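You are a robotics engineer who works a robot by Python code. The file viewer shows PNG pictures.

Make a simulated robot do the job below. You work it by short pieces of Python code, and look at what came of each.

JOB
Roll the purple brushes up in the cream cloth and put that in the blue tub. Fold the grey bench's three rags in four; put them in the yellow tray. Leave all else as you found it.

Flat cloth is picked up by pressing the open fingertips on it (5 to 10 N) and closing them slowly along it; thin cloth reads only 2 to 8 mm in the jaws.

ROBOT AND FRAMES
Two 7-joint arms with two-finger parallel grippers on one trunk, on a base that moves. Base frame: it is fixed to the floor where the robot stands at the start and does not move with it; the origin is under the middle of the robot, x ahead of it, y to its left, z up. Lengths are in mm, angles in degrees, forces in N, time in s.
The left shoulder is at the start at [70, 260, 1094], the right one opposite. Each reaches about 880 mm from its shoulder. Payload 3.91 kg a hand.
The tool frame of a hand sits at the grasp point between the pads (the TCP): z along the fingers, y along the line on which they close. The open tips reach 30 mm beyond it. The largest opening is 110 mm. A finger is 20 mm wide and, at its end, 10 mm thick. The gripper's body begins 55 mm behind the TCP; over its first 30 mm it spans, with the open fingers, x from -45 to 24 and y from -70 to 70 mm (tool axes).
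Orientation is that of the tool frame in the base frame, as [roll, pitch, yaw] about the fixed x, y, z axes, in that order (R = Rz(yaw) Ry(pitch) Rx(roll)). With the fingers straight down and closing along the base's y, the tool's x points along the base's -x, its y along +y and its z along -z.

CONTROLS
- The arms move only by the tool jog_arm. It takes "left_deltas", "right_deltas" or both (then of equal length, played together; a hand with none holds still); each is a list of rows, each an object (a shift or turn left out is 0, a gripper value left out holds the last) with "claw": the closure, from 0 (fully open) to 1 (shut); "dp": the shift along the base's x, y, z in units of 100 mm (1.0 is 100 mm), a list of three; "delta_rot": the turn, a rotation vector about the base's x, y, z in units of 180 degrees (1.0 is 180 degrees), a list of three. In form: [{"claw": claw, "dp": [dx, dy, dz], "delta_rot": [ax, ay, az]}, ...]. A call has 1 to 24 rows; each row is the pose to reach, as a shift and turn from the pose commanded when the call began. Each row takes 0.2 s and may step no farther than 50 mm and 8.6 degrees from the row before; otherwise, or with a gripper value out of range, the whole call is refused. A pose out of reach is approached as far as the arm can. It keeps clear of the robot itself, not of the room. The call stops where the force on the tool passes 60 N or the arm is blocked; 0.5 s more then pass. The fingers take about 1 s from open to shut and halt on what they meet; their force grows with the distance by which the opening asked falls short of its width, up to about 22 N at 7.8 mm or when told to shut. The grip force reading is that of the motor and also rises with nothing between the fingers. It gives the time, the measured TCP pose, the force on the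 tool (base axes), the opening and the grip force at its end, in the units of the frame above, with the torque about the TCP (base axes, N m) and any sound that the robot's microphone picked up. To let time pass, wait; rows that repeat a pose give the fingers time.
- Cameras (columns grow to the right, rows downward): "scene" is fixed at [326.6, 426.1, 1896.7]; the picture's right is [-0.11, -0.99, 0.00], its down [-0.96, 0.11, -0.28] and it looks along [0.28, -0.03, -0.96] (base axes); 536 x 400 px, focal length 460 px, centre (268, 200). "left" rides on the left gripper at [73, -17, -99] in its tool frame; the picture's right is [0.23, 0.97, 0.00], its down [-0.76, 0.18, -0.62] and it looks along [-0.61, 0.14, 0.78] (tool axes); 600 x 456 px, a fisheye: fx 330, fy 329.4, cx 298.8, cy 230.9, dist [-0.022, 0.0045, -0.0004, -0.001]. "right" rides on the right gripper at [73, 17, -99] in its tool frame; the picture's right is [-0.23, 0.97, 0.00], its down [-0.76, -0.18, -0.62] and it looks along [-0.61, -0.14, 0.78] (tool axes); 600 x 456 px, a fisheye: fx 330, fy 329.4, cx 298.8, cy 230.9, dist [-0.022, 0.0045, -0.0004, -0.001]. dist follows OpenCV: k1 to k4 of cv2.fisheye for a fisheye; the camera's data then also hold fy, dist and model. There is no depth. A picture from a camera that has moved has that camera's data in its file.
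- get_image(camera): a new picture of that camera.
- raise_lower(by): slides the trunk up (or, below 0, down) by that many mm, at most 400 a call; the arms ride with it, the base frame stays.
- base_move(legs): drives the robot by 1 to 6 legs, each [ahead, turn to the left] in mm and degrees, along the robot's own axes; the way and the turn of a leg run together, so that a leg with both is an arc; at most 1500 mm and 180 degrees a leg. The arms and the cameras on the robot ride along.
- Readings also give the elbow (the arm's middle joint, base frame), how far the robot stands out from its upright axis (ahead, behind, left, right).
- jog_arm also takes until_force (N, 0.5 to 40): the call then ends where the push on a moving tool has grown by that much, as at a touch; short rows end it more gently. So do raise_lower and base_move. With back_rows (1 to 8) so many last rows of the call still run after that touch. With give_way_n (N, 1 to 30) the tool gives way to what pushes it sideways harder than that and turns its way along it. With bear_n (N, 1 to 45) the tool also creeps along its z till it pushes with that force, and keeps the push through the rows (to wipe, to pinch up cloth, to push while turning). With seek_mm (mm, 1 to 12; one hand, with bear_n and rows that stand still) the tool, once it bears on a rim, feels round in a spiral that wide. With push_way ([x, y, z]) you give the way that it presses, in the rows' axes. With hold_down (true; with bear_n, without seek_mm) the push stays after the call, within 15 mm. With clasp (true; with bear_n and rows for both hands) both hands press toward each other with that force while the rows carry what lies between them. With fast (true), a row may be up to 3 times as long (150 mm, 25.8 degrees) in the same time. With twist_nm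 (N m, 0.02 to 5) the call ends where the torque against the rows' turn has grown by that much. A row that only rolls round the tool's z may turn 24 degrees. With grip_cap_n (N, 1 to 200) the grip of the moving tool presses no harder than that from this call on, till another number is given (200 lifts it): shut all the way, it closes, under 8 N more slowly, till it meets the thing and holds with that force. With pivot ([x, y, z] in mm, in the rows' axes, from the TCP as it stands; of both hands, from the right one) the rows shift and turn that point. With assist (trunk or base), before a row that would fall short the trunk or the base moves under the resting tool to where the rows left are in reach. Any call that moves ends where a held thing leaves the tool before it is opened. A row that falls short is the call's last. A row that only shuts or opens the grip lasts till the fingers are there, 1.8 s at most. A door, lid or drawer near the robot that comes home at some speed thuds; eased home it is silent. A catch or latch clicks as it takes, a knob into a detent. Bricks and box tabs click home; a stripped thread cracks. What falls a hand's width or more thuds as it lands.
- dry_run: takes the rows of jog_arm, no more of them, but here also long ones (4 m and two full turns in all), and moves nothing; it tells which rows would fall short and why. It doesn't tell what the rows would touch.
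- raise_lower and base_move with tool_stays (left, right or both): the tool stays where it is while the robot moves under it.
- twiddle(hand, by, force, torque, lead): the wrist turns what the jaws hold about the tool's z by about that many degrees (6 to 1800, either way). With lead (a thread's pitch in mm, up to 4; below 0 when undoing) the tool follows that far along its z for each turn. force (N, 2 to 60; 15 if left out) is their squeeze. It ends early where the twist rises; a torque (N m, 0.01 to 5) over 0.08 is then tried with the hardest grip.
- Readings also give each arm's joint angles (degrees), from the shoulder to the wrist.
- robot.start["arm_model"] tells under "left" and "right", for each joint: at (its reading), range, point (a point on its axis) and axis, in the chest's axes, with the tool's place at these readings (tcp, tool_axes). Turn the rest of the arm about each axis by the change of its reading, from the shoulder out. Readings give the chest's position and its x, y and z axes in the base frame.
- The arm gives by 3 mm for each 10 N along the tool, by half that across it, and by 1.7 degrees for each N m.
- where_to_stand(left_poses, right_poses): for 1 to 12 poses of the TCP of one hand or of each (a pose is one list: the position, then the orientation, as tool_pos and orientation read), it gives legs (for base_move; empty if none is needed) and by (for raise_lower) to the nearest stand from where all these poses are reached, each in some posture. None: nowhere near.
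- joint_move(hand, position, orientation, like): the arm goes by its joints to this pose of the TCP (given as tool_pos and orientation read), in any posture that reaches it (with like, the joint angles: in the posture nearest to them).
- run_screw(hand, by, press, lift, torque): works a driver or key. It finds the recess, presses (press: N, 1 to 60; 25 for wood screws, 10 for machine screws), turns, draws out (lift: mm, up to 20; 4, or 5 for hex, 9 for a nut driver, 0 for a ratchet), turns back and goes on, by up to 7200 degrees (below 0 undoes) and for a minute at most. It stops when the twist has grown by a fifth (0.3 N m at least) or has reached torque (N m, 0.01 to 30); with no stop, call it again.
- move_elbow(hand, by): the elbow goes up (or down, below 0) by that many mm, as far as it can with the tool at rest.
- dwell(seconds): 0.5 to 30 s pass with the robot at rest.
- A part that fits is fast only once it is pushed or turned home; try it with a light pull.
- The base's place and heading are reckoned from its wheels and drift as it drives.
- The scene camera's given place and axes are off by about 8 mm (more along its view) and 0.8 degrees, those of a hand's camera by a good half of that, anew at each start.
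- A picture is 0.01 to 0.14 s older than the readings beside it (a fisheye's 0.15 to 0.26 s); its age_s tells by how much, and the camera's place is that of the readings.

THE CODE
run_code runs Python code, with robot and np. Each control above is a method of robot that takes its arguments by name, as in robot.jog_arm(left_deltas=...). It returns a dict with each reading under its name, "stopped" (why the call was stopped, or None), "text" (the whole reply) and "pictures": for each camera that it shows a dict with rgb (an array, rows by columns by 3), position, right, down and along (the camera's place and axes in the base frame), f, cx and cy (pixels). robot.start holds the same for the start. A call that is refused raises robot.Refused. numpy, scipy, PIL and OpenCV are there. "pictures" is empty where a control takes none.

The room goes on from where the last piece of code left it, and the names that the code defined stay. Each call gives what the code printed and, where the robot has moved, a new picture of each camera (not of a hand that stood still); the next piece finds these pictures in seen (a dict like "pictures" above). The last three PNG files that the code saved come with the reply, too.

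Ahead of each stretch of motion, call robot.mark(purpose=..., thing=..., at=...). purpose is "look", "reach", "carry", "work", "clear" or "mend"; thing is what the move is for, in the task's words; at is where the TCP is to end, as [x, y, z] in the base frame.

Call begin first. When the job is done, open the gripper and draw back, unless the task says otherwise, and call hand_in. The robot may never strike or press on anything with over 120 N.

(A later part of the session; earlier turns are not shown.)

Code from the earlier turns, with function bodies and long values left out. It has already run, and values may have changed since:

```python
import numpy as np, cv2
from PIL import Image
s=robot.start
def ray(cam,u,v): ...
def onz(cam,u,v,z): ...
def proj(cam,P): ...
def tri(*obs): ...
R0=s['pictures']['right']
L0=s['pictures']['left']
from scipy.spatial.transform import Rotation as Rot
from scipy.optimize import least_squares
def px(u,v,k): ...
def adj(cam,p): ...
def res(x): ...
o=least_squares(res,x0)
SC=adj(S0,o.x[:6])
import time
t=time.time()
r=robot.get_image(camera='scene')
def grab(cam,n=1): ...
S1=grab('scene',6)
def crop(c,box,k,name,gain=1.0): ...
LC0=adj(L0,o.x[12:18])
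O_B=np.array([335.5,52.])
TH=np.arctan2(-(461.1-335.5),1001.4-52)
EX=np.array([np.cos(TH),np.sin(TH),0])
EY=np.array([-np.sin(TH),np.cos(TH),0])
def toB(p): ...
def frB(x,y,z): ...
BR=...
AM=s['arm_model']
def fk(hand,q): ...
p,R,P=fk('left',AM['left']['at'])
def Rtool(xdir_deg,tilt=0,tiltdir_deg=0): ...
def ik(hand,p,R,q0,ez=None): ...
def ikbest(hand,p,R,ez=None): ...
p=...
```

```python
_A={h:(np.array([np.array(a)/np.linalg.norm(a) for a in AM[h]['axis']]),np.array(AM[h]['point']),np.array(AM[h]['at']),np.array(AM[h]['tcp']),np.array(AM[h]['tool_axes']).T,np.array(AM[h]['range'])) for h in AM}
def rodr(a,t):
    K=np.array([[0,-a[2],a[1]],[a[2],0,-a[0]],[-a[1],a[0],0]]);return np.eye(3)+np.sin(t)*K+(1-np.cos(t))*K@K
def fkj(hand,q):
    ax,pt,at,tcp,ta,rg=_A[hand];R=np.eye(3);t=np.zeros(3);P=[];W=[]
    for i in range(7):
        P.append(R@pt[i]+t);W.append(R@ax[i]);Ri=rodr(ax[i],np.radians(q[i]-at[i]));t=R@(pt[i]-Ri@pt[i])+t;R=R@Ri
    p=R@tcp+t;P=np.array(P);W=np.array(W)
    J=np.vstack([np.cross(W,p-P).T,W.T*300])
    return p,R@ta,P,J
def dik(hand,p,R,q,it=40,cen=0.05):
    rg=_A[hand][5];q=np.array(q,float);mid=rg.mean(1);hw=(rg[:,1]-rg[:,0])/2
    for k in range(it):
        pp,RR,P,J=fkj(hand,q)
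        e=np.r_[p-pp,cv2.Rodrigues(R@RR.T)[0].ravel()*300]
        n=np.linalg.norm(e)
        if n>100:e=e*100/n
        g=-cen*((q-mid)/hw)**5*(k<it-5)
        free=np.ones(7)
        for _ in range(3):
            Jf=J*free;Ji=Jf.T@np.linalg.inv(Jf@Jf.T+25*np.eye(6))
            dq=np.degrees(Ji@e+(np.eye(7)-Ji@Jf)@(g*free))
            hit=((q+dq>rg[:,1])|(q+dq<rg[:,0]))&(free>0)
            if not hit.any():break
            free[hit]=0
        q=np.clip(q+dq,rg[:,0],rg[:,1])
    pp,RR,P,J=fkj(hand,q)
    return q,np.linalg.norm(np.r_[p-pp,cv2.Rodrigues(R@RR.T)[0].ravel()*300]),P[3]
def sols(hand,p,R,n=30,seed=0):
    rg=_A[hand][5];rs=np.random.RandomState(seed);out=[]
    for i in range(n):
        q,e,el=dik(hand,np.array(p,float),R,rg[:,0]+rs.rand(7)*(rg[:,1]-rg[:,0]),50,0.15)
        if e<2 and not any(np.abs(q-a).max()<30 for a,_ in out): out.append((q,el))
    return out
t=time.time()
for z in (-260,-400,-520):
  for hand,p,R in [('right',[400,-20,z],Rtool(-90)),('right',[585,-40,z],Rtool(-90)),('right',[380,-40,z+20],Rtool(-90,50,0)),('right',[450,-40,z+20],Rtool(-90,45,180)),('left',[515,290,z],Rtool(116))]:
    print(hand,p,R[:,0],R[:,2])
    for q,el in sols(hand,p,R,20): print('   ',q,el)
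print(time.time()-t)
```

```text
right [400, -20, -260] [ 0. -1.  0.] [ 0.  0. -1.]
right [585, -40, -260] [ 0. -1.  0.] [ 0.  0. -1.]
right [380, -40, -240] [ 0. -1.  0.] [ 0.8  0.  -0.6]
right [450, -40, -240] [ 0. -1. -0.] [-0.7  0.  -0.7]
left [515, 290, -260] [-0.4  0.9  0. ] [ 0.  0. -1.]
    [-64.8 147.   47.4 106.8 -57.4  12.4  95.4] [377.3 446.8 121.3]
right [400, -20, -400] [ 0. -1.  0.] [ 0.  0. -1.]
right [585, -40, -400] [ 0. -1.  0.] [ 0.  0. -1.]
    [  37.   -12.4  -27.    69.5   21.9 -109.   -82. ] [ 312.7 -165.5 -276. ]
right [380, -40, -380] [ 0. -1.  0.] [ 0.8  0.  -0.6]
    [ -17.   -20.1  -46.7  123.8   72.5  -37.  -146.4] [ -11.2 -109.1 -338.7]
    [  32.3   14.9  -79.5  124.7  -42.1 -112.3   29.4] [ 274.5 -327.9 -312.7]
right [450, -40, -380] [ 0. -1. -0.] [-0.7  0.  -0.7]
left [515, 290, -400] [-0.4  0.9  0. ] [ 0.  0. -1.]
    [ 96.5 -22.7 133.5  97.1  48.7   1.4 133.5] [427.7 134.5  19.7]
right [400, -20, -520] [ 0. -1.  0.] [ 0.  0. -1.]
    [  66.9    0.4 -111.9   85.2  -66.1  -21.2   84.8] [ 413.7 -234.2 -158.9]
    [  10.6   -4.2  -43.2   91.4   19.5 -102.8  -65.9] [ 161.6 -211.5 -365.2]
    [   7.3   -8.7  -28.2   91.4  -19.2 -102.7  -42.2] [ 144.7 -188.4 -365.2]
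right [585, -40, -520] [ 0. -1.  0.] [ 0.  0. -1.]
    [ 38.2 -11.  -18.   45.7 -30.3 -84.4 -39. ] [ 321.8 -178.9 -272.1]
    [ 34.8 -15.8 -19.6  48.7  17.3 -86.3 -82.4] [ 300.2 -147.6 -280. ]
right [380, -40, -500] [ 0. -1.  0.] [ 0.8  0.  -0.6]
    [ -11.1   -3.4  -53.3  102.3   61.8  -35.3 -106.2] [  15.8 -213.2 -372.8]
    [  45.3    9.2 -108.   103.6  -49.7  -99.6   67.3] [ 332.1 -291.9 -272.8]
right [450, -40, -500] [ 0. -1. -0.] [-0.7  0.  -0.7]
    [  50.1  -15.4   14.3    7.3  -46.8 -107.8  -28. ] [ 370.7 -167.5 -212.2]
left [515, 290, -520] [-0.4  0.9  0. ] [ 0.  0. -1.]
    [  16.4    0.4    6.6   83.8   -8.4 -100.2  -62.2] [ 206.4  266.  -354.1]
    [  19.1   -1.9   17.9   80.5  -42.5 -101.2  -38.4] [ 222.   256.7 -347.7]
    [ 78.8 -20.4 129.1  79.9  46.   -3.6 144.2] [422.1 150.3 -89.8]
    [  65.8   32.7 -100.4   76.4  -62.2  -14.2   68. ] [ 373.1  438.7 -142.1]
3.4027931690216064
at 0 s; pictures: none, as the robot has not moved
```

```python
def nik(hand,p,R,q,fix=None,it=40,lim=True):
    rg=_A[hand][5];q=np.array(q,float);free=np.ones(7)
    if fix is not None: free[fix]=0
    for k in range(it):
        pp,RR,P,J=fkj(hand,q)
        e=np.r_[p-pp,cv2.Rodrigues(R@RR.T)[0].ravel()*300];n=np.linalg.norm(e)
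        if n<0.2:break
        if n>150:e=e*150/n
        Jf=J*free;dq=np.degrees(Jf.T@np.linalg.solve(Jf@Jf.T+100*np.eye(6),e))
        q=q+dq;q[6]=(q[6]+180)%360-180
        if lim:q[:6]=np.clip(q[:6],rg[:6,0],rg[:6,1])
    return q,n,P[3]
def scan(hand,p,R):
    rs=np.random.RandomState(0);rg=_A[hand][5];out=[]
    for q3 in range(-140,141,20):
        got=[]
        for q0 in ([100,10,q3,100,-60,10,0],[100,10,q3,100,60,10,0],[20,0,q3,100,0,-90,0],[50,20,q3,100,-60,-70,0],[20,0,q3,100,60,-50,0],[60,60,q3,90,0,0,0]):
            q,n,el=nik(hand,np.array(p,float),R,q0,2)
            if n<1 and not any(np.abs(q-g).max()<5 for g in got): got.append(q);out.append((q,el))
    return out
t=time.time()
for z in (-300,-430,-560):
  for hand,p,R in [('right',[400,-40,z],Rtool(-90)),('right',[400,-40,z+20],Rtool(-90,45,0)),('right',[450,-40,z+20],Rtool(-90,45,180))]:
    print(hand,p,R[:,0],R[:,2])
    for q,el in scan(hand,p,R): print('   ',q.round().astype(int),el.round().astype(int))
print(time.time()-t)
```

```text
right [400, -40, -300] [ 0. -1.  0.] [ 0.  0. -1.]
    [ 121  -11 -140  118  -29    6  118] [ 398 -167  166]
    [ 107    0 -120  116  -56    3  113] [ 436 -233   95]
    [  92    5 -100  115  -80   -2  109] [ 449 -265    8]
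right [400, -40, -280] [ 0. -1.  0.] [ 0.7  0.  -0.7]
right [450, -40, -280] [ 0. -1. -0.] [-0.7  0.  -0.7]
    [ 103   -9 -140   72  -49   72   81] [ 436 -179   62]
right [400, -40, -430] [ 0. -1.  0.] [ 0.  0. -1.]
    [  97   -9 -140  105  -39   -5  109] [ 440 -180   20]
    [  85    1 -120  103  -62  -12  101] [ 446 -239  -50]
    [  72    6 -100  100  -82  -20   95] [ 428 -268 -125]
right [400, -40, -410] [ 0. -1.  0.] [ 0.7  0.  -0.7]
    [  68    3 -140  118   55 -105   -2] [ 412 -260 -166]
    [  58   13 -120  119   22 -103    7] [ 379 -318 -212]
    [  46   17 -100  120   -7 -103   17] [ 334 -342 -260]
    [  34   16  -80  119  -36 -104   26] [ 282 -338 -305]
    [  22   11  -60  118  -65 -106   34] [ 225 -304 -344]
    [ -14  -22  -40  117   70  -42 -145] [   9  -98 -338]
right [450, -40, -410] [ 0. -1. -0.] [-0.7  0.  -0.7]
right [400, -40, -560] [ 0. -1.  0.] [ 0.  0. -1.]
    [  76   -7 -140   84  -41  -10   94] [ 425 -191 -116]
    [  66    1 -120   82  -57  -19   82] [ 410 -238 -167]
    [  56    5 -100   79  -70  -31   71] [ 381 -263 -218]
    [ 45   6 -80  76 -80 -44  62] [ 343 -269 -264]
    [  8  -4 -40  86  23 -96 -72] [ 147 -214 -369]
    [  8  -8 -20  83 -47 -96 -22] [ 154 -197 -365]
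right [400, -40, -540] [ 0. -1.  0.] [ 0.7  0.  -0.7]
    [  61  -15 -140   89  -80  -68  132] [ 374 -144 -195]
    [  53   -2 -120   90  -76  -82  106] [ 362 -221 -240]
    [  35    7 -120   89   81  -77  -50] [ 273 -283 -320]
    [  51    8 -120   97  -21  -87   51] [ 355 -289 -250]
    [  22    9 -100   90   79  -66  -68] [ 209 -288 -352]
    [ 10   7 -80  91  72 -55 -80] [ 141 -275 -373]
    [ -2   1 -60  93  62 -45 -92] [  72 -239 -379]
    [ -13  -10  -40   95   48  -35 -106] [  12 -178 -366]
right [450, -40, -540] [ 0. -1. -0.] [-0.7  0.  -0.7]
    [  46  -19    0   11    2 -102  -73] [ 351 -138 -224]
5.414403438568115
at 0 s; pictures: none, as the robot has not moved
```

```python
def cik(hand,p,R,q,it=25):
    "continuation IK, keeps off limits by weights"
    rg=_A[hand][5];q=np.array(q,float)
    for k in range(it):
        pp,RR,P,J=fkj(hand,q)
        e=np.r_[p-pp,cv2.Rodrigues(R@RR.T)[0].ravel()*300];n=np.linalg.norm(e)
        if n<0.3 and k>2:break
        if n>100:e=e*100/n
        dl=q-rg[:,0];dh=rg[:,1]-q
        g=(np.clip(15-dl,0,None)-np.clip(15-dh,0,None))*0.004*(k<4)
        free=np.ones(7)
        for _ in range(4):
            Jf=J*free;Ji=Jf.T@np.linalg.inv(Jf@Jf.T+25*np.eye(6))
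            dq=np.degrees(Ji@e+(np.eye(7)-Ji@Jf)@(g*free))
            hit=((q+dq>rg[:,1])|(q+dq<rg[:,0]))&(free>0)
            if not hit.any():break
            free[hit]=0
        q=np.clip(q+dq,rg[:,0],rg[:,1])
    return q,n,P[3]
QA=np.array([107,0,-120,116,-56,3,113.])
def goto_sim(hand,q,p,R,n=10):
    p0,R0_,_,_=fkj(hand,q);rv=cv2.Rodrigues(R@R0_.T)[0].ravel()
    for i in range(1,n+1):
        q,e,el=cik(hand,p0+(np.array(p)-p0)*i/n,cv2.Rodrigues(rv*i/n)[0]@R0_,q)
    return q,e,el
for y in (-40,-140):
 for z in (-200,-270,-340,-410):
  print('y',y,'z',z)
  for x in (350,420,490,560,630,700):
    q,e,el=goto_sim('right',QA,[x,y,z],Rtool(-90));row=[]
    if e>1: print('  ',x,'no');continue
    for d in (0,180,90,-90):
        qq=q;best=0
        for a in range(5,91,5):
            qq,e2,_=cik('right',np.array([x,y,z]),Rtool(-90,a,d),qq)
            if e2>1:break
            best=a
        row.append(best)
    print('  ',x,'fwd,back,left,right',row,'elbow',el.round(),q.round())
```

```text
y -40 z -200
   350 fwd,back,left,right [30, 90, 90, 30] elbow [ 404. -243.  180.] [ 120.    2. -109.  129.  -58.   13.  126.]
   420 fwd,back,left,right [40, 85, 90, 30] elbow [ 409. -256.  171.] [ 119.    4. -114.  116.  -59.   17.  111.]
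   490 fwd,back,left,right [55, 40, 90, 30] elbow [ 413. -250.  161.] [ 117.    3. -118.  101.  -59.   22.   97.]
   560 fwd,back,left,right [65, 25, 90, 20] elbow [ 418. -226.  147.] [ 116.   -1. -124.   83.  -59.   29.   85.]
   630 fwd,back,left,right [75, 10, 90, 10] elbow [ 421. -179.  119.] [ 112.   -9. -133.   60.  -58.   41.   72.]
   700 no
y -40 z -270
   350 fwd,back,left,right [25, 90, 90, 30] elbow [ 427. -223.  122.] [ 111.   -1. -116.  127.  -57.    2.  124.]
   420 fwd,back,left,right [40, 60, 90, 30] elbow [ 430. -242.  119.] [ 111.    1. -119.  114.  -57.    8.  110.]
   490 fwd,back,left,right [50, 40, 90, 25] elbow [ 432. -241.  113.] [ 110.    1. -122.   99.  -56.   15.   97.]
   560 fwd,back,left,right [60, 25, 90, 20] elbow [ 434. -221.  100.] [ 108.   -2. -126.   82.  -55.   23.   85.]
   630 fwd,back,left,right [75, 10, 90, 10] elbow [ 434. -179.   73.] [ 105.   -9. -134.   58.  -55.   35.   73.]
   700 no
y -40 z -340
   350 fwd,back,left,right [25, 75, 90, 25] elbow [ 441. -209.   60.] [ 102.   -4. -122.  122.  -56.   -6.  121.]
   420 fwd,back,left,right [35, 55, 90, 25] elbow [ 443. -230.   62.] [ 102.   -1. -124.  110.  -54.    1.  107.]
   490 fwd,back,left,right [50, 40, 90, 25] elbow [ 444. -230.   60.] [ 102.   -1. -126.   95.  -53.    9.   95.]
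   560 fwd,back,left,right [60, 20, 90, 20] elbow [ 443. -212.   49.] [ 100.   -4. -130.   78.  -52.   18.   84.]
   630 fwd,back,left,right [90, 5, 90, 10] elbow [ 438. -171.   20.] [  97.  -10. -136.   53.  -53.   32.   72.]
   700 no
y -40 z -410
   350 fwd,back,left,right [25, 65, 90, 25] elbow [ 445. -202.   -3.] [  92.   -5. -128.  115.  -54.  -13.  115.]
   420 fwd,back,left,right [40, 50, 90, 25] elbow [ 447. -220.    4.] [  94.   -3. -129.  103.  -51.   -5.  103.]
   490 fwd,back,left,right [50, 35, 90, 25] elbow [ 447. -219.    4.] [  94.   -3. -130.   89.  -50.    4.   92.]
   560 fwd,back,left,right [90, 20, 90, 20] elbow [ 445. -200.   -6.] [  92.   -6. -133.   71.  -49.   15.   81.]
   630 fwd,back,left,right [85, 5, 85, 5] elbow [ 432. -155.  -43.] [  87.  -13. -139.   43.  -50.   31.   69.]
   700 no
y -140 z -200
   350 fwd,back,left,right [5, 75, 90, 45] elbow [ 391. -340.  187.] [ 122.   16. -115.  140.  -57.    9.  119.]
   420 fwd,back,left,right [25, 55, 90, 45] elbow [ 394. -350.  177.] [ 121.   18. -119.  126.  -58.   14.  104.]
   490 fwd,back,left,right [55, 40, 90, 45] elbow [ 401. -340.  168.] [ 120.   16. -123.  110.  -59.   19.   91.]
   560 fwd,back,left,right [65, 25, 90, 40] elbow [ 412. -313.  157.] [ 118.   12. -127.   93.  -58.   26.   79.]
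   630 fwd,back,left,right [75, 10, 90, 25] elbow [ 424. -268.  136.] [ 114.    5. -133.   71.  -58.   35.   68.]
   700 no
y -140 z -270
   350 fwd,back,left,right [5, 75, 90, 45] elbow [ 423. -320.  127.] [ 112.   13. -122.  138.  -56.   -3.  118.]
   420 fwd,back,left,right [35, 55, 90, 45] elbow [ 420. -337.  125.] [ 112.   16. -124.  124.  -56.    4.  103.]
   490 fwd,back,left,right [50, 40, 90, 45] elbow [ 423. -331.  120.] [ 112.   15. -126.  109.  -55.   11.   91.]
   560 fwd,back,left,right [60, 30, 90, 40] elbow [ 430. -308.  111.] [ 110.   11. -129.   92.  -55.   19.   80.]
   630 fwd,back,left,right [90, 15, 90, 30] elbow [ 439. -267.   90.] [ 107.    4. -134.   70.  -54.   30.   69.]
   700 fwd,back,left,right [80, 0, 90, 0] elbow [ 442. -193.   31.] [  99.   -8. -147.   36.  -55.   50.   55.]
y -140 z -340
   350 fwd,back,left,right [20, 70, 90, 40] elbow [ 441. -307.   62.] [ 102.   11. -128.  133.  -55.  -13.  113.]
   420 fwd,back,left,right [35, 55, 90, 45] elbow [ 438. -325.   69.] [ 104.   14. -128.  119.  -53.   -4.  100.]
   490 fwd,back,left,right [45, 40, 90, 45] elbow [ 438. -321.   68.] [ 104.   13. -130.  105.  -52.    4.   89.]
   560 fwd,back,left,right [90, 25, 90, 40] elbow [ 443. -299.   61.] [ 102.    9. -132.   88.  -51.   14.   79.]
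   630 fwd,back,left,right [90, 10, 90, 25] elbow [ 448. -261.   39.] [  99.    3. -135.   66.  -51.   25.   68.]
   700 no
y -140 z -410
   350 fwd,back,left,right [25, 65, 90, 40] elbow [ 447. -301.   -2.] [  93.   10. -133.  125.  -52.  -20.  107.]
   420 fwd,back,left,right [35, 50, 90, 45] elbow [ 446. -315.   10.] [  95.   12. -132.  112.  -49.  -10.   95.]
   490 fwd,back,left,right [50, 40, 90, 45] elbow [ 446. -309.   13.] [  95.   11. -133.   98.  -48.   -0.   85.]
   560 fwd,back,left,right [90, 25, 90, 35] elbow [ 449. -288.    5.] [  94.    8. -134.   81.  -47.   10.   76.]
   630 fwd,back,left,right [90, 10, 85, 20] elbow [ 449. -248.  -19.] [  91.    1. -137.   58.  -48.   23.   65.]
   700 no
at 0 s; pictures: none, as the robot has not moved
```

```python
def RofO(o_): return Rot.from_euler('xyz',o_,degrees=True).as_matrix()
def OofR(R): return Rot.from_matrix(R).as_euler('xyz',degrees=True)
def row(p0,R0_,p,R,claw=None):
    d={'dp':[float(v) for v in (np.array(p)-p0)/100],'delta_rot':[float(v) for v in Rot.from_matrix(R@R0_.T).as_rotvec()/np.pi]}
    if claw is not None:d['claw']=float(claw)
    return d
p0=np.array(s['left_tool_pos']);R0_=RofO(s['left_orientation'])
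r=robot.dry_run(left_deltas=[row(p0,R0_,[450,300,1000],Rtool(116)),row(p0,R0_,[450,150,1000],Rtool(100)),row(p0,R0_,[430,0,850],Rtool(90))]);print(r['text'])
q,e,el=goto_sim('right',QA,[450,-200,-94],Rtool(-116));print(q,e,el)
p,R,P,J=fkj('left',q);print(p,R,P[3])
r=robot.where_to_stand(left_poses=[[*frB(115,745,835),*OofR(Rtool(108))],[*frB(290,820,835),*OofR(Rtool(108))],[*frB(50,600,830),*OofR(Rtool(82))]],right_poses=[[*frB(50,430,830),*OofR(Rtool(-98))],[*frB(275,430,830),*OofR(Rtool(-98))]]);print(r)
```

```text
left hand would fall short: row 1, 2, 3 (row 1: the arm would meet the robot's body; short by 21.0 mm and 3.0 degrees; another posture of the arm reaches the last pose; with assist the robot looks for a place from which the rows are in reach)
[ 133.4   27.3 -117.8  119.4  -66.    30.2  115. ] 1.161760676613051e-06 [ 333.2 -409.9  229. ]
[449.9 199.6 -94. ] [[-0.4  0.9  0. ]
 [ 0.9  0.4  0. ]
 [ 0.   0.  -1. ]] [333.1 409.3 229.3]
{'stopped': None, 'text': 'legs: [[0.0, 71.6], [474.3, 0.0], [0.0, -71.6]]\nby: 100.0', 'legs': [[0.0, 71.6], [474.3, 0.0], [0.0, -71.6]], 'by': 100.0, 'pictures': {}}
at 0 s; pictures: scene
```

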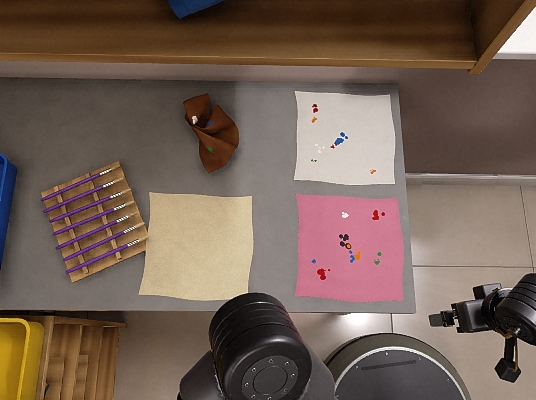

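```python
ST={}
def show(r,keys=('left','right')):
    ST.update({k:v for k,v in r.items() if k not in('pictures',)})
    print('t',r.get('time'),'stopped:',r['stopped'])
    for h in keys:
        if h+'_tool_pos' in r: print(' ',h,np.array(r[h+'_tool_pos']),np.array(r[h+'_orientation']),'F',np.array(r[h+'_wrist_force']),'open',r[h+'_opening'],'gf',r[h+'_finger_force'],'elb',r[h+'_elbow'],'q',np.array(r[h+'_joint angles']).round().astype(int))
    extra=[l for l in r['text'].split('\n') if not any(l.startswith(k) for k in('time:','left_','right_','trunk travel','robot x','stands out','chest '))]
    if extra: print(' ',extra)
robot.mark(purpose='reach',thing='purple brushes',at=[430,240,1020])
try:
    r=robot.joint_move(hand='left',position=[430,240,1020],orientation=[float(v) for v in OofR(Rtool(116))],like=[133,30,-115,119,-66,30,115]);show(r);print(r['text'])
except robot.Refused as e: print('refused',e)
```

```text
refused it found no way there; nothing moved
at 0 s; pictures: scene
```

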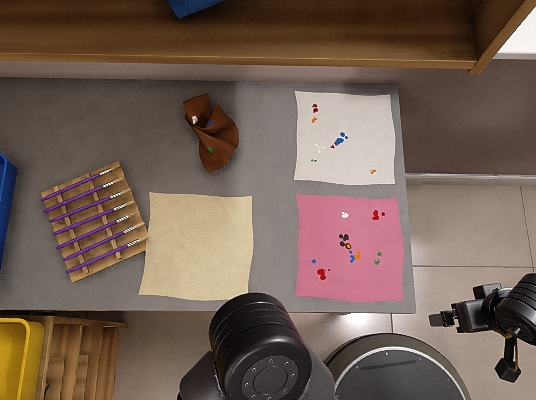

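```python
CH=np.array([0,0,1094.4])
qs=np.array(AM['left']['at'])
qg,e,el=cik('left',np.array([430,240,1020])-CH,Rtool(116),[133,30,-115,119,-66,30,115]);print(qg,e,el)
def segd(p,a,b):
    t=np.clip((p-a)@(b-a)/max((b-a)@(b-a),1e-6),0,1);return np.linalg.norm(p-a-t*(b-a))
def leg(qa,qb,n=12):
    T=[];pen=0;dev=0;sink=0;Rs=[]
    pa=fkj('left',qa)[0];pb=fkj('left',qb)[0];clr=1e9
    for t in np.linspace(0,1,n):
        p,R,P,_=fkj('left',qa+(qb-qa)*t);T.append(p);Rs.append(R)
        dev=max(dev,segd(p,pa,pb));sink=max(sink,min(pa[2],pb[2])-p[2])
        for X,rad in ((P[3],70),(P[4],60),(P[5],60),(p,50),(p+R@[73,-17,-99],30)):
            W=X+CH;b=toB(W)
            d=np.hypot(max(0,-b[0]),max(0,b[2]-840))-rad
            d=min(d,np.hypot(max(0,380-b[0]),max(0,1180-b[2]))-rad)
            d=min(d,np.hypot(X[0]-0,max(0,X[1]-150))-130-rad, np.hypot(X[0]-313,X[1]-40)-90-rad)
            clr=min(clr,d)
    T=np.array(T);L=np.linalg.norm(np.diff(T,axis=0),axis=1).sum()
    A=sum(np.linalg.norm(cv2.Rodrigues(Rs[i+1]@Rs[i].T)[0]) for i in range(n-1))
    return L,np.degrees(A),dev,sink,clr
def cost(qm):
    c=0
    for a,b in ((qs,qm),(qm,qg)):
        L,A,dev,sink,clr=leg(a,b,9);c+=L+1.5*A+10*max(0,dev-150)+10*max(0,sink-25)+10*max(0,50-clr)+0.5*np.abs(a-b).max()
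    return c
from scipy.optimize import minimize
rg=_A['left'][5];best=[]
for q0 in ([30,20,0,110,0,-40,30],[50,60,0,110,0,-40,100],[10,50,-20,120,0,0,100]):
    o2=minimize(cost,q0,method='Powell',bounds=[(a+6,b-6) for a,b in rg],options=dict(maxfev=900));qm=o2.x
    p,R,P,_=fkj('left',qm);print(o2.fun,qm,p+CH,R[:,2],R[:,0],P[3]+CH);print('  ',np.array(leg(qs,qm)),np.array(leg(qm,qg)));best.append(qm)
```

```text
[ 137.2   34.1 -117.2  123.4  -69.9   32.5  111.8] 0.00016183289281503983 [303.8 449.  231.7]
2807.423667187247 [108.8 100.3  34.6 122.1 -78.  109.   84.4] [ -62.9  372.2 1190.2] [ 0.4 -0.7 -0.5] [ 0.7  0.6 -0.3] [ -19.   629.  1091.4]
   [673.5 232.5 181.   13.4  49.8] [701.9 116.4 174.1   0.   27.5]
2798.6107005424647 [ 77.5  82.8  58.5 129.9 -78.  109.   97.4] [  11.6  383.9 1183.3] [ 0.2 -0.7 -0.7] [ 0.7  0.6 -0.5] [  93.9  638.6 1106. ]
   [647.1 242.6 186.4  18.5  49. ] [621.  107.2 151.7   0.   -3.5]
2599.1587648495047 [106.5 110.5  15.8 113.  -78.  109.   63.9] [ -66.2  387.2 1248.6] [ 0.3 -0.9 -0.4] [ 0.8  0.4 -0.4] [ -73.   611.5 1083.4]
   [734.9 231.4 203.8   8.   60.9] [695.4 121.9 151.7   0.   50.3]
at 0 s; pictures: none, as the robot has not moved
```

```python
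def fk_batch(hand,Q):
    ax,pt,at,tcp,ta,rg=_A[hand];N=len(Q);R=np.tile(np.eye(3),(N,1,1));t=np.zeros((N,3));P=[]
    for i in range(7):
        P.append(R@pt[i]+t);a=ax[i];K=np.array([[0,-a[2],a[1]],[a[2],0,-a[0]],[-a[1],a[0],0]]);th=np.radians(Q[:,i]-at[i])[:,None,None]
        Ri=np.eye(3)+np.sin(th)*K+(1-np.cos(th))*(K@K);t=np.einsum('nij,nj->ni',R,pt[i]-Ri@pt[i])+t;R=R@Ri
    return R@tcp+t,R@ta,np.stack(P,1)
def legs_b(QA_,QB_,CH,n=11):
    N=len(QA_);ts=np.linspace(0,1,n);Q=(QA_[:,None]+(QB_-QA_)[:,None]*ts[None,:,None]).reshape(-1,7)
    p,R,P=fk_batch('left',Q);cam=p+R@np.array([73,-17,-99.])
    clr=np.full(N*n,1e9)
    for X,rad in ((P[:,3],70),(P[:,4],60),(P[:,5],60),(p,50),(cam,30)):
        W=X+CH;bx=(W[:,:2]-O_B)@EX[:2];by=(W[:,:2]-O_B)@EY[:2]
        d=np.hypot(np.maximum(0,-bx),np.maximum(0,W[:,2]-830))-rad
        d=np.minimum(d,np.hypot(np.maximum(0,380-bx),np.maximum(0,1180-W[:,2]))-rad)
        d=np.minimum(d,np.hypot(np.maximum(0,890-by),np.maximum(0,W[:,2]-780))-rad)
        d=np.minimum(d,np.hypot(X[:,0],np.maximum(0,X[:,1]-80))-120-rad);d=np.minimum(d,np.hypot(X[:,0]-313,X[:,1]-40)-80-rad)
        clr=np.minimum(clr,d)
    p=p.reshape(N,n,3);R=R.reshape(N,n,3,3);a=p[:,:1];b=p[:,-1:]
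    t=np.clip(((p-a)*(b-a)).sum(-1)/(((b-a)**2).sum(-1)+1e-6),0,1)
    dev=np.linalg.norm(p-a-t[...,None]*(b-a),axis=-1).max(1);sink=np.minimum(a[:,0,2],b[:,0,2])-p[:,:,2].min(1)
    L=np.linalg.norm(np.diff(p,axis=1),axis=-1).sum(1)
    A=np.degrees(np.arccos(np.clip(((R[:,1:]*R[:,:-1]).sum((-1,-2))-1)/2,-1,1))).sum(1)
    return np.stack([L,A,dev,sink,clr.reshape(N,n).min(1)],1)
def cem(k,CH,init,qg,it=40,N=1500):
    mu=np.array(init,float).ravel();sd=np.full(mu.shape,35.);rs=np.random.RandomState(1);lo=np.tile(rg[:,0]+5,k);hi=np.tile(rg[:,1]-5,k)
    for _ in range(it):
        X=np.clip(mu+sd*rs.randn(N,len(mu)),lo,hi);W=[np.tile(qs,(N,1))]+[X[:,7*i:7*i+7] for i in range(k)]+[np.tile(qg,(N,1))];c=0
        for a,b in zip(W[:-1],W[1:]):
            m=legs_b(a,b,CH);c=c+m[:,0]+1.5*m[:,1]+10*np.maximum(0,m[:,2]-160)+10*np.maximum(0,m[:,3]-25)+10*np.maximum(0,40-m[:,4])+0.5*np.abs(a-b).max(1)
        i=np.argsort(c)[:80];mu=X[i].mean(0);sd=0.7*X[i].std(0)+0.3*sd
    W=[qs]+list(mu.reshape(k,7))+[qg];print('cost',c.min())
    for a,b in zip(W[:-1],W[1:]):
        p,R,P,_=fkj('left',b);print('  ',legs_b(a[None],b[None],CH)[0],'->',b.round(),p+CH,R[:,2],P[3]+CH)
    return W
W1=cem(1,CH,[[40,20,0,100,0,-30,60]],qg)
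W2=cem(2,CH,[[50,20,50,100,30,-20,100],[50,30,-70,110,-40,-20,100]],qg)
```

```text
cost 2246.8720476323533
   [707.8 236.8 184.3  16.9  92.5] -> [117. 102.  33. 137. -79. 110.  79.] [ -16.4  356.8 1138.1] [ 0.6 -0.6 -0.6] [ -28.   626.1 1073.8]
   [624.9 113.1 160.    0.   40. ] -> [ 137.   34. -117.  123.  -70.   32.  112.] [ 430.  240. 1020.] [ 0. -0. -1.] [ 303.8  449.  1326.1]
cost 1519.0293935661355
   [379.   99.2  71.9   0.  121. ] -> [ 95.   0.  33. 139.  62. 103. 156.] [ 154.3  328.2 1151.6] [-0.5 -0.6 -0.6] [ 444.1  277.2 1156.5]
   [ 91.9 130.5  31.6   0.  110. ] -> [ 62.  98. -17. 139. -55. 106.  39.] [ 129.   357.5 1141. ] [-0.7 -0.6 -0.5] [  45.3  635.8 1141.5]
   [386.  115.9  64.    4.2  40. ] -> [ 137.   34. -117.  123.  -70.   32.  112.] [ 430.  240. 1020.] [ 0. -0. -1.] [ 303.8  449.  1326.1]
at 0 s; pictures: none, as the robot has not moved
```

```python
_old=legs_b
def legs_b(QA_,QB_,CH,n=11):
    m=_old(QA_,QB_,CH,n);N=len(QA_);ts=np.linspace(0,1,n);Q=(QA_[:,None]+(QB_-QA_)[:,None]*ts[None,:,None]).reshape(-1,7)
    p,R,P=fk_batch('left',Q);d=np.minimum(np.linalg.norm(p-[70,260,0],axis=1),np.linalg.norm(P[:,5]-[70,260,0],axis=1))-260
    m[:,4]=np.minimum(m[:,4],d.reshape(N,n).min(1));return m
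for up in (100,180):
    C2=CH+[0,0,up]
    qg2,e,el=cik('left',np.array([440,260,1050])-C2,Rtool(116),[120,30,-115,119,-66,20,115]);print(up,qg2,e,el)
    W1=cem(1,C2,[[30,10,0,100,0,-60,60]],qg2,30,1000)
    W2=cem(2,C2,[[40,10,50,100,30,-50,100],[40,30,-60,110,-40,-50,100]],qg2,40,1000)
```

```text
100 [ 126.8   37.5 -117.5  124.8  -70.6   21.3  109.9] 0.0007526926747873221 [332.3 468.4 178.4]
cost 3677.7045290025912
   [567.8 194.4 159.9  23.9 138.3] -> [-54.  55.  58. 116.  62. -93. 146.] [ 165.3  834.4 1088.6] [-0.1  0.9 -0.4] [ -78.5  585.8 1068.4]
   [1371.9  283.4  243.7   24.7   43.4] -> [ 127.   38. -117.  125.  -71.   21.  110.] [ 440.  260. 1050.] [ 0. -0. -1.] [ 332.3  468.4 1372.8]
cost 1905.85373658884
   [258.1 172.8  84.9  10.3  40.3] -> [-21.   4.  42. 137.  45.  34. 130.] [ 130.6  551.2 1153.6] [-0.1  0.4  0.9] [-42.7 306.4 834.9]
   [583.7 151.4 143.7   0.   40.3] -> [ 19.  89.   1. 137. -41.  16. 102.] [ 420.   308.5 1142.9] [ 0.5 -0.7 -0.5] [ 100.8  638.3 1200.2]
   [269.6  85.8  88.9  18.5  40.1] -> [ 127.   38. -117.  125.  -71.   21.  110.] [ 440.  260. 1050.] [ 0. -0. -1.] [ 332.3  468.4 1372.8]
180 [ 116.5   37.  -120.9  125.2  -66.6    9.2  110.4] 5.6942982492181475e-05 [361.8 466.1 128.3]
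cost 3476.0292389567603
   [612.1 230.6 159.9   9.8 143.7] -> [ -61.   55.   66.  116.   33. -108.  140.] [ 137.4  820.3 1160.6] [-0.3  0.9 -0.4] [ -92.1  587.  1170.2]
   [1313.2  273.7  220.3   18.8   43.3] -> [ 117.   37. -121.  125.  -67.    9.  110.] [ 440.  260. 1050.] [-0.  0. -1.] [ 361.8  466.1 1402.7]
cost 2063.882637495434
   [258.6 172.4  88.8   0.   47.6] -> [ 14.  -1.  56. 139.  38. -44.  81.] [ 240.8  674.  1117.6] [ 0.2  1.  -0. ] [181.2 276.  911.9]
   [354.3 108.2  81.4   0.   45.8] -> [-12.  83.  17. 139. -44. -94. 166.] [ 445.   578.5 1224.8] [0.7 0.7 0. ] [  91.2  636.7 1233.4]
   [600.9 172.2  95.5  22.9  48.2] -> [ 117.   37. -121.  125.  -67.    9.  110.] [ 440.  260. 1050.] [-0.  0. -1.] [ 361.8  466.1 1402.7]
at 0 s; pictures: none, as the robot has not moved
```

```python
def Rz_(z,xhint):
    z=np.array(z,float);z/=np.linalg.norm(z);x=np.array(xhint,float);x-=z*(x@z);x/=np.linalg.norm(x);return np.stack([x,np.cross(z,x),z],1)
fin=[row(p0,R0_,[440,240,1020],Rtool(116)),row(p0,R0_,[420,0,850],Rtool(90))]
for name,W in {
 'a':[([300,700,1100],Rz_([0.3,1,0],[-1,0,0.3])),([600,400,1100],Rz_([1,0,0],[0,1,0.3])),([550,200,1100],Rz_([1,-0.5,-0.3],[0,1,0.3]))],
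 'b':[([450,600,1080],Rz_([1,0.6,-0.3],[-1,1,0])),([600,250,1080],Rz_([1,-0.3,-0.2],[0,1,0]))],
 'c':[([500,500,1080],Rz_([1,0.,-0.6],[0,1,0])),([550,150,1080],Rz_([1,-0.6,-0.5],[0,1,0]))],
 'd':[([550,450,1020],Rtool(140)),([620,260,1020],Rtool(116))],
}.items():
    r=robot.dry_run(left_deltas=[row(p0,R0_,p,R) for p,R in W]+fin);print(name,r['text'])
print(r.keys())
```

```text
a left hand would fall short: row 2, 3, 4, 5 (row 2: the arm would meet the robot's body; short by 37.0 mm and 6.0 degrees; another posture of the arm reaches the last pose; with assist the robot looks for a place from which the rows are in reach)
b left hand would fall short: row 3, 4 (row 3: the arm would meet the robot's body; short by 151.0 mm and 80.0 degrees; another posture of the arm reaches the last pose; with assist the robot looks for a place from which the rows are in reach)
c left hand would fall short: row 2, 3, 4 (row 2: the arm would meet the robot's body; short by 28.0 mm and 2.0 degrees; another posture of the arm reaches the last pose; with assist the robot looks for a place from which the rows are in reach)
d left hand would fall short: row 3, 4 (row 3: the arm would meet the robot's body; short by 146.0 mm and 0.0 degrees; another posture of the arm reaches the last pose; with assist the robot looks for a place from which the rows are in reach)
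dict_keys(['stopped', 'text', 'left hand would fall short', 'pictures'])
at 0 s; pictures: scene
```

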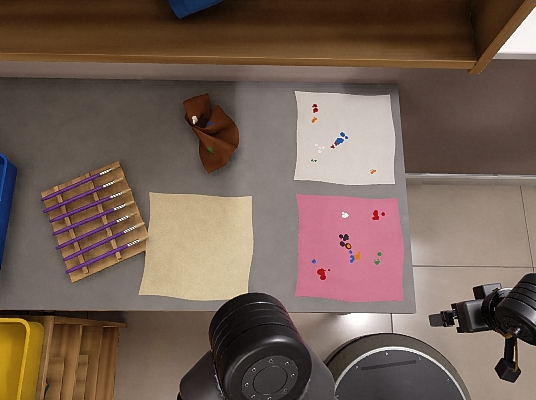

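```python
C2=CH+[0,0,100]
qg2,e,el=cik('left',np.array([440,240,1030])-C2,Rtool(116),[120,30,-115,119,-66,20,115])
for v1,v2 in (([-21,4,42,137,45,34,130],[19,89,1,137,-41,16,102]),([0,10,35,130,35,0,130],[25,80,-10,130,-40,10,105]),([-5,12,30,132,30,0,120],[35,75,-25,130,-45,10,105]),([-10,10,35,132,40,10,120],[40,70,-35,128,-45,5,105])):
    W=[qs,np.array(v1,float),np.array(v2,float),qg2]
    for a,b in zip(W[:-1],W[1:]):
        p,R,P,_=fkj('left',b);print('  ',legs_b(a[None],b[None],C2)[0],'->',b.round(),p+C2,R[:,2],P[3]+C2)
    print('  direct',legs_b(W[1][None],W[3][None],C2)[0]);print()
```

```text
[261.  173.3  86.5  10.3  40.3] -> [-21.   4.  42. 137.  45.  34. 130.] [ 132.4  550.9 1154. ] [-0.1  0.4  0.9] [-43.2 307.1 835.2]
   [584.4 151.5 145.4   0.   40.3] -> [ 19.  89.   1. 137. -41.  16. 102.] [ 417.7  307.6 1138.4] [ 0.5 -0.7 -0.5] [ 101.3  638.2 1199. ]
   [283.6  87.1  85.5  13.2  25.1] -> [ 123.   35. -117.  125.  -69.   18.  113.] [ 440.  240. 1030.] [-0.  0. -1.] [ 350.3  452.5 1363. ]
  direct [1286.1  259.3  386.3   10.6 -116.9]

   [444.3 173.7 144.4   3.3  45.8] -> [  0.  10.  35. 130.  35.   0. 130.] [ 306.9  627.2 1145.5] [0.2 0.7 0.7] [ 95.4 343.2 825. ]
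   [595.8 150.1 178.4   0.   90. ] -> [ 25.  80. -10. 130. -40.  10. 105.] [ 470.1  315.8 1111.9] [ 0.6 -0.7 -0.4] [ 127.7  631.6 1143.2]
   [298.2  89.6  90.5  15.7  27.5] -> [ 123.   35. -117.  125.  -69.   18.  113.] [ 440.  240. 1030.] [-0.  0. -1.] [ 350.3  452.5 1363. ]
  direct [1338.8  244.5  399.9    2.7  -91.7]

   [541.3 187.8 167.1   2.1  45.9] -> [ -5.  12.  30. 132.  30.   0. 120.] [ 343.3  586.  1146.7] [0.4 0.6 0.7] [ 64.8 353.8 826.7]
   [599.8 144.5 185.8   0.   82.1] -> [ 35.  75. -25. 130. -45.  10. 105.] [ 457.7  281.4 1057.2] [ 0.4 -0.8 -0.5] [ 156.4  622.  1120.2]
   [237.4  79.8  89.7  21.4  27.6] -> [ 123.   35. -117.  125.  -69.   18.  113.] [ 440.  240. 1030.] [-0.  0. -1.] [ 350.3  452.5 1363. ]
  direct [1246.6  238.   378.4    9.2  -91.6]

   [392.7 176.3 135.3   5.8  45.6] -> [-10.  10.  35. 132.  40.  10. 120.] [ 254.1  611.4 1136.4] [0.1 0.7 0.7] [ 30.9 343.2 826.2]
   [723.7 155.2 215.1   0.   75. ] -> [ 40.  70. -35. 128. -45.   5. 105.] [ 470.9  257.1 1021.6] [ 0.4 -0.8 -0.5] [ 183.4  609.4 1099. ]
   [219.1  77.8  94.4  20.2  28.6] -> [ 123.   35. -117.  125.  -69.   18.  113.] [ 440.  240. 1030.] [-0.  0. -1.] [ 350.3  452.5 1363. ]
  direct [1316.1  250.8  383.4    8.1  -97.9]
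at 0 s; pictures: none, as the robot has not moved
```

```python
def jm(hand,q,dry=False):
    p,R,P,_=fkj(hand,np.array(q,float));C=np.array(ST['chest position']);A=np.array(ST['chest axes']).T
    return robot.joint_move(hand=hand,position=[float(v) for v in C+A@p],orientation=[float(v) for v in OofR(A@R)],like=[float(v) for v in q])
robot.mark(purpose='reach',thing='purple brushes',at=[440,240,1030])
r=robot.raise_lower(by=100);show(r);print(ST['chest position'])
PICS={}
try:
    r=jm('left',[-18,6,40,136,44,28,130]);show(r,['left'])
    r=jm('left',[22,85,-5,134,-41,14,103]);show(r,['left'])
    PICS['via2']=grab('left')
except robot.Refused as e: print('refused',e)
```

```text
t 1.8 stopped: None
  left [ 195.1  635.9 1111.8] [-180.    -0.1 -180. ] F [-0.1  0.2  0. ] open 109.9 gf 0.0 elb [311.0, 423.0, 1439.0] q [134  21  78 116  63  33 120]
  right [ 313.4   48.3 1161.9] [-179.9   -0.1  180. ] F [0. 0. 0.] open 109.9 gf 0.0 elb [335.0, -202.0, 1460.0] q [ 135   -4  -88  113  -68   40 -144]
[0.5, 0.7, 1194.7]
refused it found no way there; nothing moved
at 2 s; pictures: scene, right, left
```

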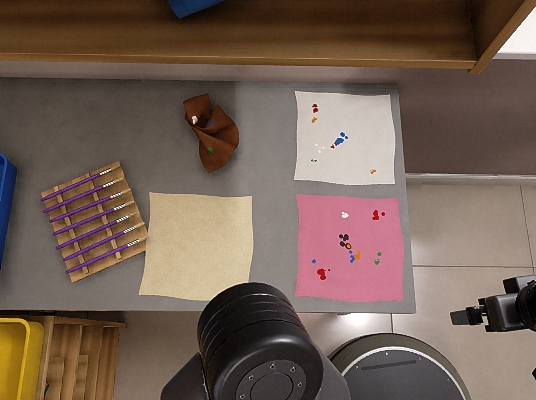

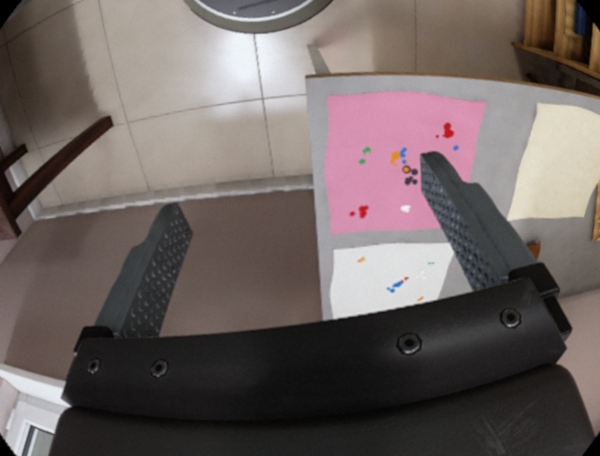

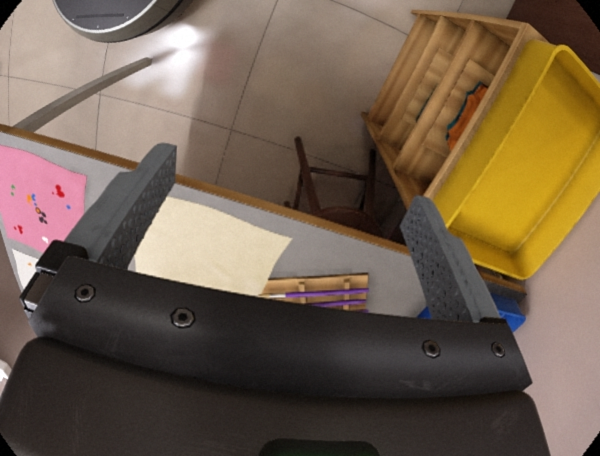

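```python
PICS['R1']=seen['right'];PICS['L1']=seen['left']
rg_save=rg.copy();rg=rg.copy();rg[1,0]=15;rg[3,1]=128
qg2,e,el=cik('left',np.array([480,260,1030])-C2,Rtool(116),[120,30,-115,119,-66,20,115]);print(qg2)
Wa=cem(2,C2,[[0,25,40,120,40,10,130],[22,85,-5,120,-41,14,103]],qg2,35,1000)
Wb=cem(3,C2,[[60,25,60,118,50,20,130],[10,35,20,120,10,0,120],[30,80,-20,120,-41,14,103]],qg2,45,1200)
```

```text
[ 122.8   34.9 -119.8  115.7  -69.7   19.7  103.4]
cost 1731.293859726969
   [265.4 156.3  97.7   1.8  40.2] -> [ 25.  20.  40. 107.  77.  79. 167.] [ 192.2  533.8 1180.1] [-0.7 -0.3  0.7] [238.9 408.2 888.6]
   [249.2  94.1  65.6   0.   40.2] -> [  2.  92.  10. 101. -49. 107.  41.] [ 310.9  440.8 1236.8] [-0.4 -0.9  0.1] [  99.8  637.7 1217.4]
   [461.6 131.2  96.4  16.8  44.1] -> [ 123.   35. -120.  116.  -70.   20.  103.] [ 480.  260. 1030.] [ 0. -0. -1.] [ 352.   454.1 1358.4]
cost 1603.025826208886
   [296.3 151.  103.6   0.   42.1] -> [ 40.  20.  40. 103.  79.  89. 167.] [ 225.6  518.3 1212.6] [-0.7 -0.4  0.6] [310.7 408.  941.1]
   [192.1  81.6  41.9   0.   40.2] -> [-28.  64.  26. 111.  19.  84.  98.] [ 316.6  427.5 1159. ] [-0.1 -0.9  0.4] [  22.1  606.8 1047.9]
   [146.3  40.2  18.3   0.   40.2] -> [ 53.  75. -42. 103. -63.  73.  46.] [ 396.6  351.7 1116.4] [-0.2 -1.  -0.1] [ 176.   621.  1144.7]
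   [249.8  98.6  69.   12.8  77.8] -> [ 123.   35. -120.  116.  -70.   20.  103.] [ 480.  260. 1030.] [ 0. -0. -1.] [ 352.   454.1 1358.4]
at 2 s; pictures: none, as the robot has not moved
```

```python
cands=[[10,25,38,118,55,35,140],[25,20,40,107,77,79,167],[0,25,35,122,40,10,130]]
for v in cands:
    v=np.array(v,float);print(v,legs_b(qs[None],v[None],C2)[0],legs_b(v[None],np.array([[22,85,-5,120,-41,30,90.]]),C2)[0],legs_b(v[None],Wa[2][None],C2)[0])
done=None
for v in cands:
    try:
        r=jm('left',v);show(r,['left']);done=v;break
    except robot.Refused as e: print(v,'refused',e)
```

```text
[ 10.  25.  38. 118.  55.  35. 140.] [355.  154.8 136.    7.2  76.2] [632.6 142.9 199.    0.  135.2] [414.5 125.1  94.1  12.8  44.1]
[ 25.  20.  40. 107.  77.  79. 167.] [268.6 157.   98.8   1.7  39.7] [647.4 144.1 226.3   0.   39.7] [245.3  93.3  64.4   0.   39.7]
[  0.  25.  35. 122.  40.  10. 130.] [504.1 176.3 183.9   7.   75.8] [547.6 139.3 161.1   0.  129.6] [446.4 142.4 106.5  12.5  44.1]
[10, 25, 38, 118, 55, 35, 140] refused it found no way there; nothing moved
[25, 20, 40, 107, 77, 79, 167] refused it found no way there; nothing moved
[0, 25, 35, 122, 40, 10, 130] refused it found no way there; nothing moved
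at 2 s; pictures: scene
```

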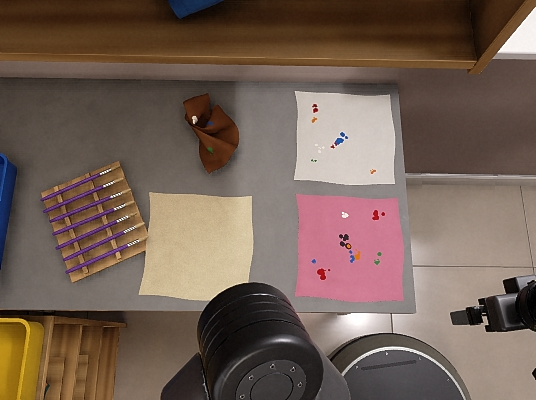

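```python
v=np.array([10,25,38,118,55,35,140.])
for f in (0.75,0.5,0.3):
    w=qs+(v-qs)*f;p,R,P,_=fkj('left',w);print(f,w,p+C2,R[:,2],P[3]+C2)
    try:
        r=jm('left',w);show(r,['left']);break
    except robot.Refused as e: print('refused',e)
```

```text
0.75 [ 41.1  23.9  48.  117.6  57.1  34.5 135.1] [ 107.2  652.  1249. ] [-0.9  0.2  0.4] [306.7 434.6 954.7]
refused it found no way there; nothing moved
0.5 [ 72.2  22.9  58.1 117.2  59.1  33.9 130.1] [  62.5  659.6 1189.4] [-0.9  0.2 -0.3] [ 397.   431.4 1106.8]
t 3.8 stopped: None
  left [  62.9  660.6 1188.9] [ 117.4  -55.4 -123.3] F [ 0.2  0.2 -0.5] open 109.9 gf 0.1 elb [428.0, 385.0, 1211.0] q [ 92  15  77 118  24  38 124]
at 4 s; pictures: scene, left
```

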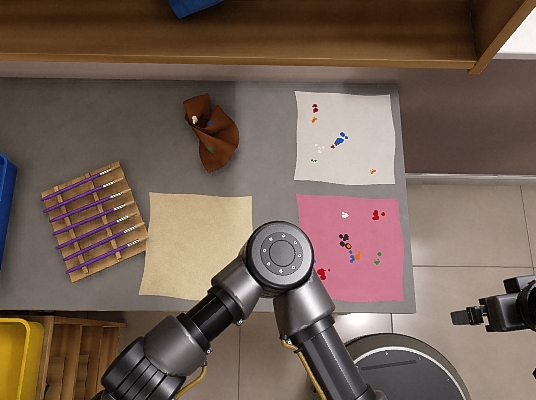

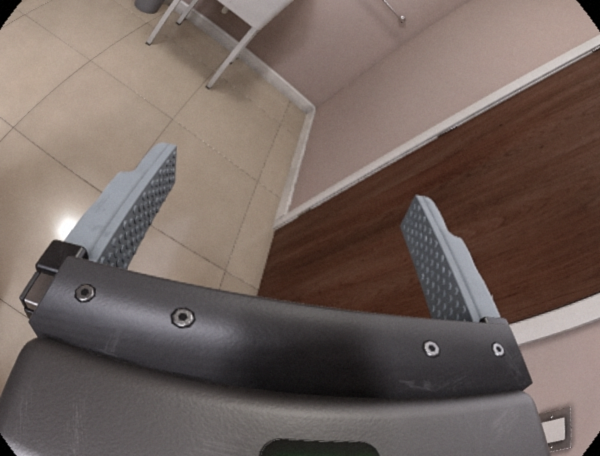

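```python
def cur(h): return np.array(ST[h+'_tool_pos'],float),RofO(ST[h+'_orientation'])
qc=np.array(ST['left_joint angles']);C2=np.array(ST['chest position'])
p0,R0_=cur('left')
from scipy.interpolate import PchipInterpolator
def jpath(W,n):
    W=np.array(W,float);d=np.r_[0,np.cumsum(np.abs(np.diff(W,axis=0)).max(1))];return PchipInterpolator(d/d[-1],W)(np.linspace(0,1,n+1)[1:])
routes={
'a':[qc,[35,22,45,118,5,0,110],[15,45,0,118,0,-10,100],[45,65,-50,115,-25,0,100],[95,50,-100,115,-50,15,100],qg2],
'b':[qc,[30,25,40,120,10,20,120],[10,60,0,120,0,20,110],[50,75,-45,118,-20,20,100],[100,55,-95,115,-50,20,100],qg2],
'c':[qc,[45,20,50,118,0,-30,110],[25,25,0,115,0,-50,100],[45,35,-60,115,-10,-40,100],[90,38,-110,115,-45,0,100],qg2],
}
for k,W in routes.items():
    Q=jpath(W,22);rows=[];T=[]
    for q in Q:
        p,R,P,_=fkj('left',q);rows.append(row(p0,R0_,p+C2,R));T.append(np.r_[p+C2,R[:,2],P[3]+C2])
    rows.append(row(p0,R0_,[430,120,1000],Rtool(90)));rows.append(row(p0,R0_,[430,0,900],Rtool(90)))
    T=np.array(T);print(k,'len',np.linalg.norm(np.diff(T[:,:3],axis=0),axis=1).sum());print(T[1::3])
    try: print(robot.dry_run(left_deltas=rows)['text'])
    except robot.Refused as e: print(e)
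```

```text
a len 1217.9019510834758
[[ 110.8  707.6 1288.5   -0.8    0.5    0.4  400.7  391.8 1061.7]
 [ 321.4  672.9 1364.2   -0.     0.5    0.9  298.1  418.1  935.2]
 [ 529.9  514.4 1292.7    0.7    0.1    0.7  199.5  484.9  917.3]
 [ 600.   336.7 1126.7    0.9   -0.4    0.3  174.3  552.7  976. ]
 [ 575.6  271.9 1025.5    0.7   -0.7   -0.2  205.9  592.7 1071.1]
 [ 513.3  197.1  964.4    0.3   -0.8   -0.6  275.5  571.9 1124.5]
 [ 477.   199.1  972.1   -0.    -0.5   -0.9  346.3  516.1 1245. ]]
left hand would fall short: row 11 (row 11: joint 6 at its end (1 is at the shoulder); short by 47.0 mm and 243.0 degrees; another posture of the arm reaches the last pose; with assist the robot looks for a place from which the rows are in reach)
b len 1013.5799646349686
[[  86.1  677.2 1271.7   -0.9    0.3    0.3  402.7  392.1 1067.1]
 [ 241.   632.6 1372.3   -0.4    0.3    0.9  297.9  422.9  938. ]
 [ 433.7  472.1 1352.     0.3   -0.2    0.9  181.5  514.5  935.5]
 [ 515.8  319.9 1172.2    0.6   -0.8    0.3  137.7  599.5 1038.1]
 [ 524.1  290.  1141.7    0.5   -0.9   -0.1  170.6  620.  1126.1]
 [ 520.5  241.8 1082.5    0.3   -0.9   -0.4  231.6  602.3 1161.1]
 [ 494.9  206.1 1031.4    0.1   -0.6   -0.8  320.1  540.1 1253.7]]
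left hand would fall short: row 12 (row 12: joint 6 at its end (1 is at the shoulder); short by 19.0 mm and 234.0 degrees; another posture of the arm reaches the last pose; with assist the robot looks for a place from which the rows are in reach)
c len 1717.2536239266847
[[ 110.2  743.2 1279.9   -0.7    0.6    0.3  411.6  395.3 1097.7]
 [ 333.2  736.1 1352.5    0.1    0.8    0.6  347.   409.1  981.6]
 [ 574.   584.7 1238.7    0.8    0.5    0.3  271.6  417.3  913.7]
 [ 667.4  322.4 1081.1    1.     0.    -0.   248.1  425.7  902.8]
 [ 629.8  118.8 1010.2    0.9   -0.5   -0.2  293.7  450.2  953.6]
 [ 506.1   29.2  892.8    0.4   -0.8   -0.5  357.9  463.  1052.1]
 [ 463.6  176.3  900.1   -0.    -0.3   -0.9  385.2  469.2 1231.1]]
left hand would fall short: row 10 (row 10: joint 6 at its end (1 is at the shoulder); short by 74.0 mm and 242.0 degrees; another posture of the arm reaches the last pose; with assist the robot looks for a place from which the rows are in reach)
at 4 s; pictures: scene
```

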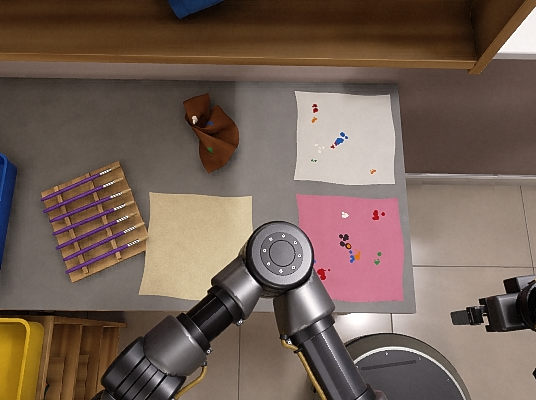

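```python
def mkrows(p0,R0_,poses):
    out=[];prev=np.zeros(3)
    for w in poses:
        p,R=w[0],w[1];rv=Rot.from_matrix(R@R0_.T).as_rotvec();n=np.linalg.norm(rv)
        if n>1e-6:
            alt=rv*(1-2*np.pi/n)
            if np.linalg.norm(alt-prev)<np.linalg.norm(rv-prev):rv=alt
        prev=rv;d={'dp':[float(v) for v in (np.array(p)-p0)/100],'delta_rot':[float(v) for v in rv/np.pi]}
        if len(w)>2 and w[2] is not None:d['claw']=float(np.clip(w[2],0,1))
        out.append(d)
    return out
for k,W in routes.items():
    Q=jpath(W,22);PP=[]
    for q in Q:
        p,R,P,_=fkj('left',q);PP.append((p+C2,R))
    PP+=[([430,120,1000],Rtool(90)),([430,0,900],Rtool(90))]
    try: print(k,robot.dry_run(left_deltas=mkrows(p0,R0_,PP))['text'])
    except robot.Refused as e: print(e)
```

```text
a every row is in reach
b every row is in reach
c every row is in reach
at 4 s; pictures: scene
```

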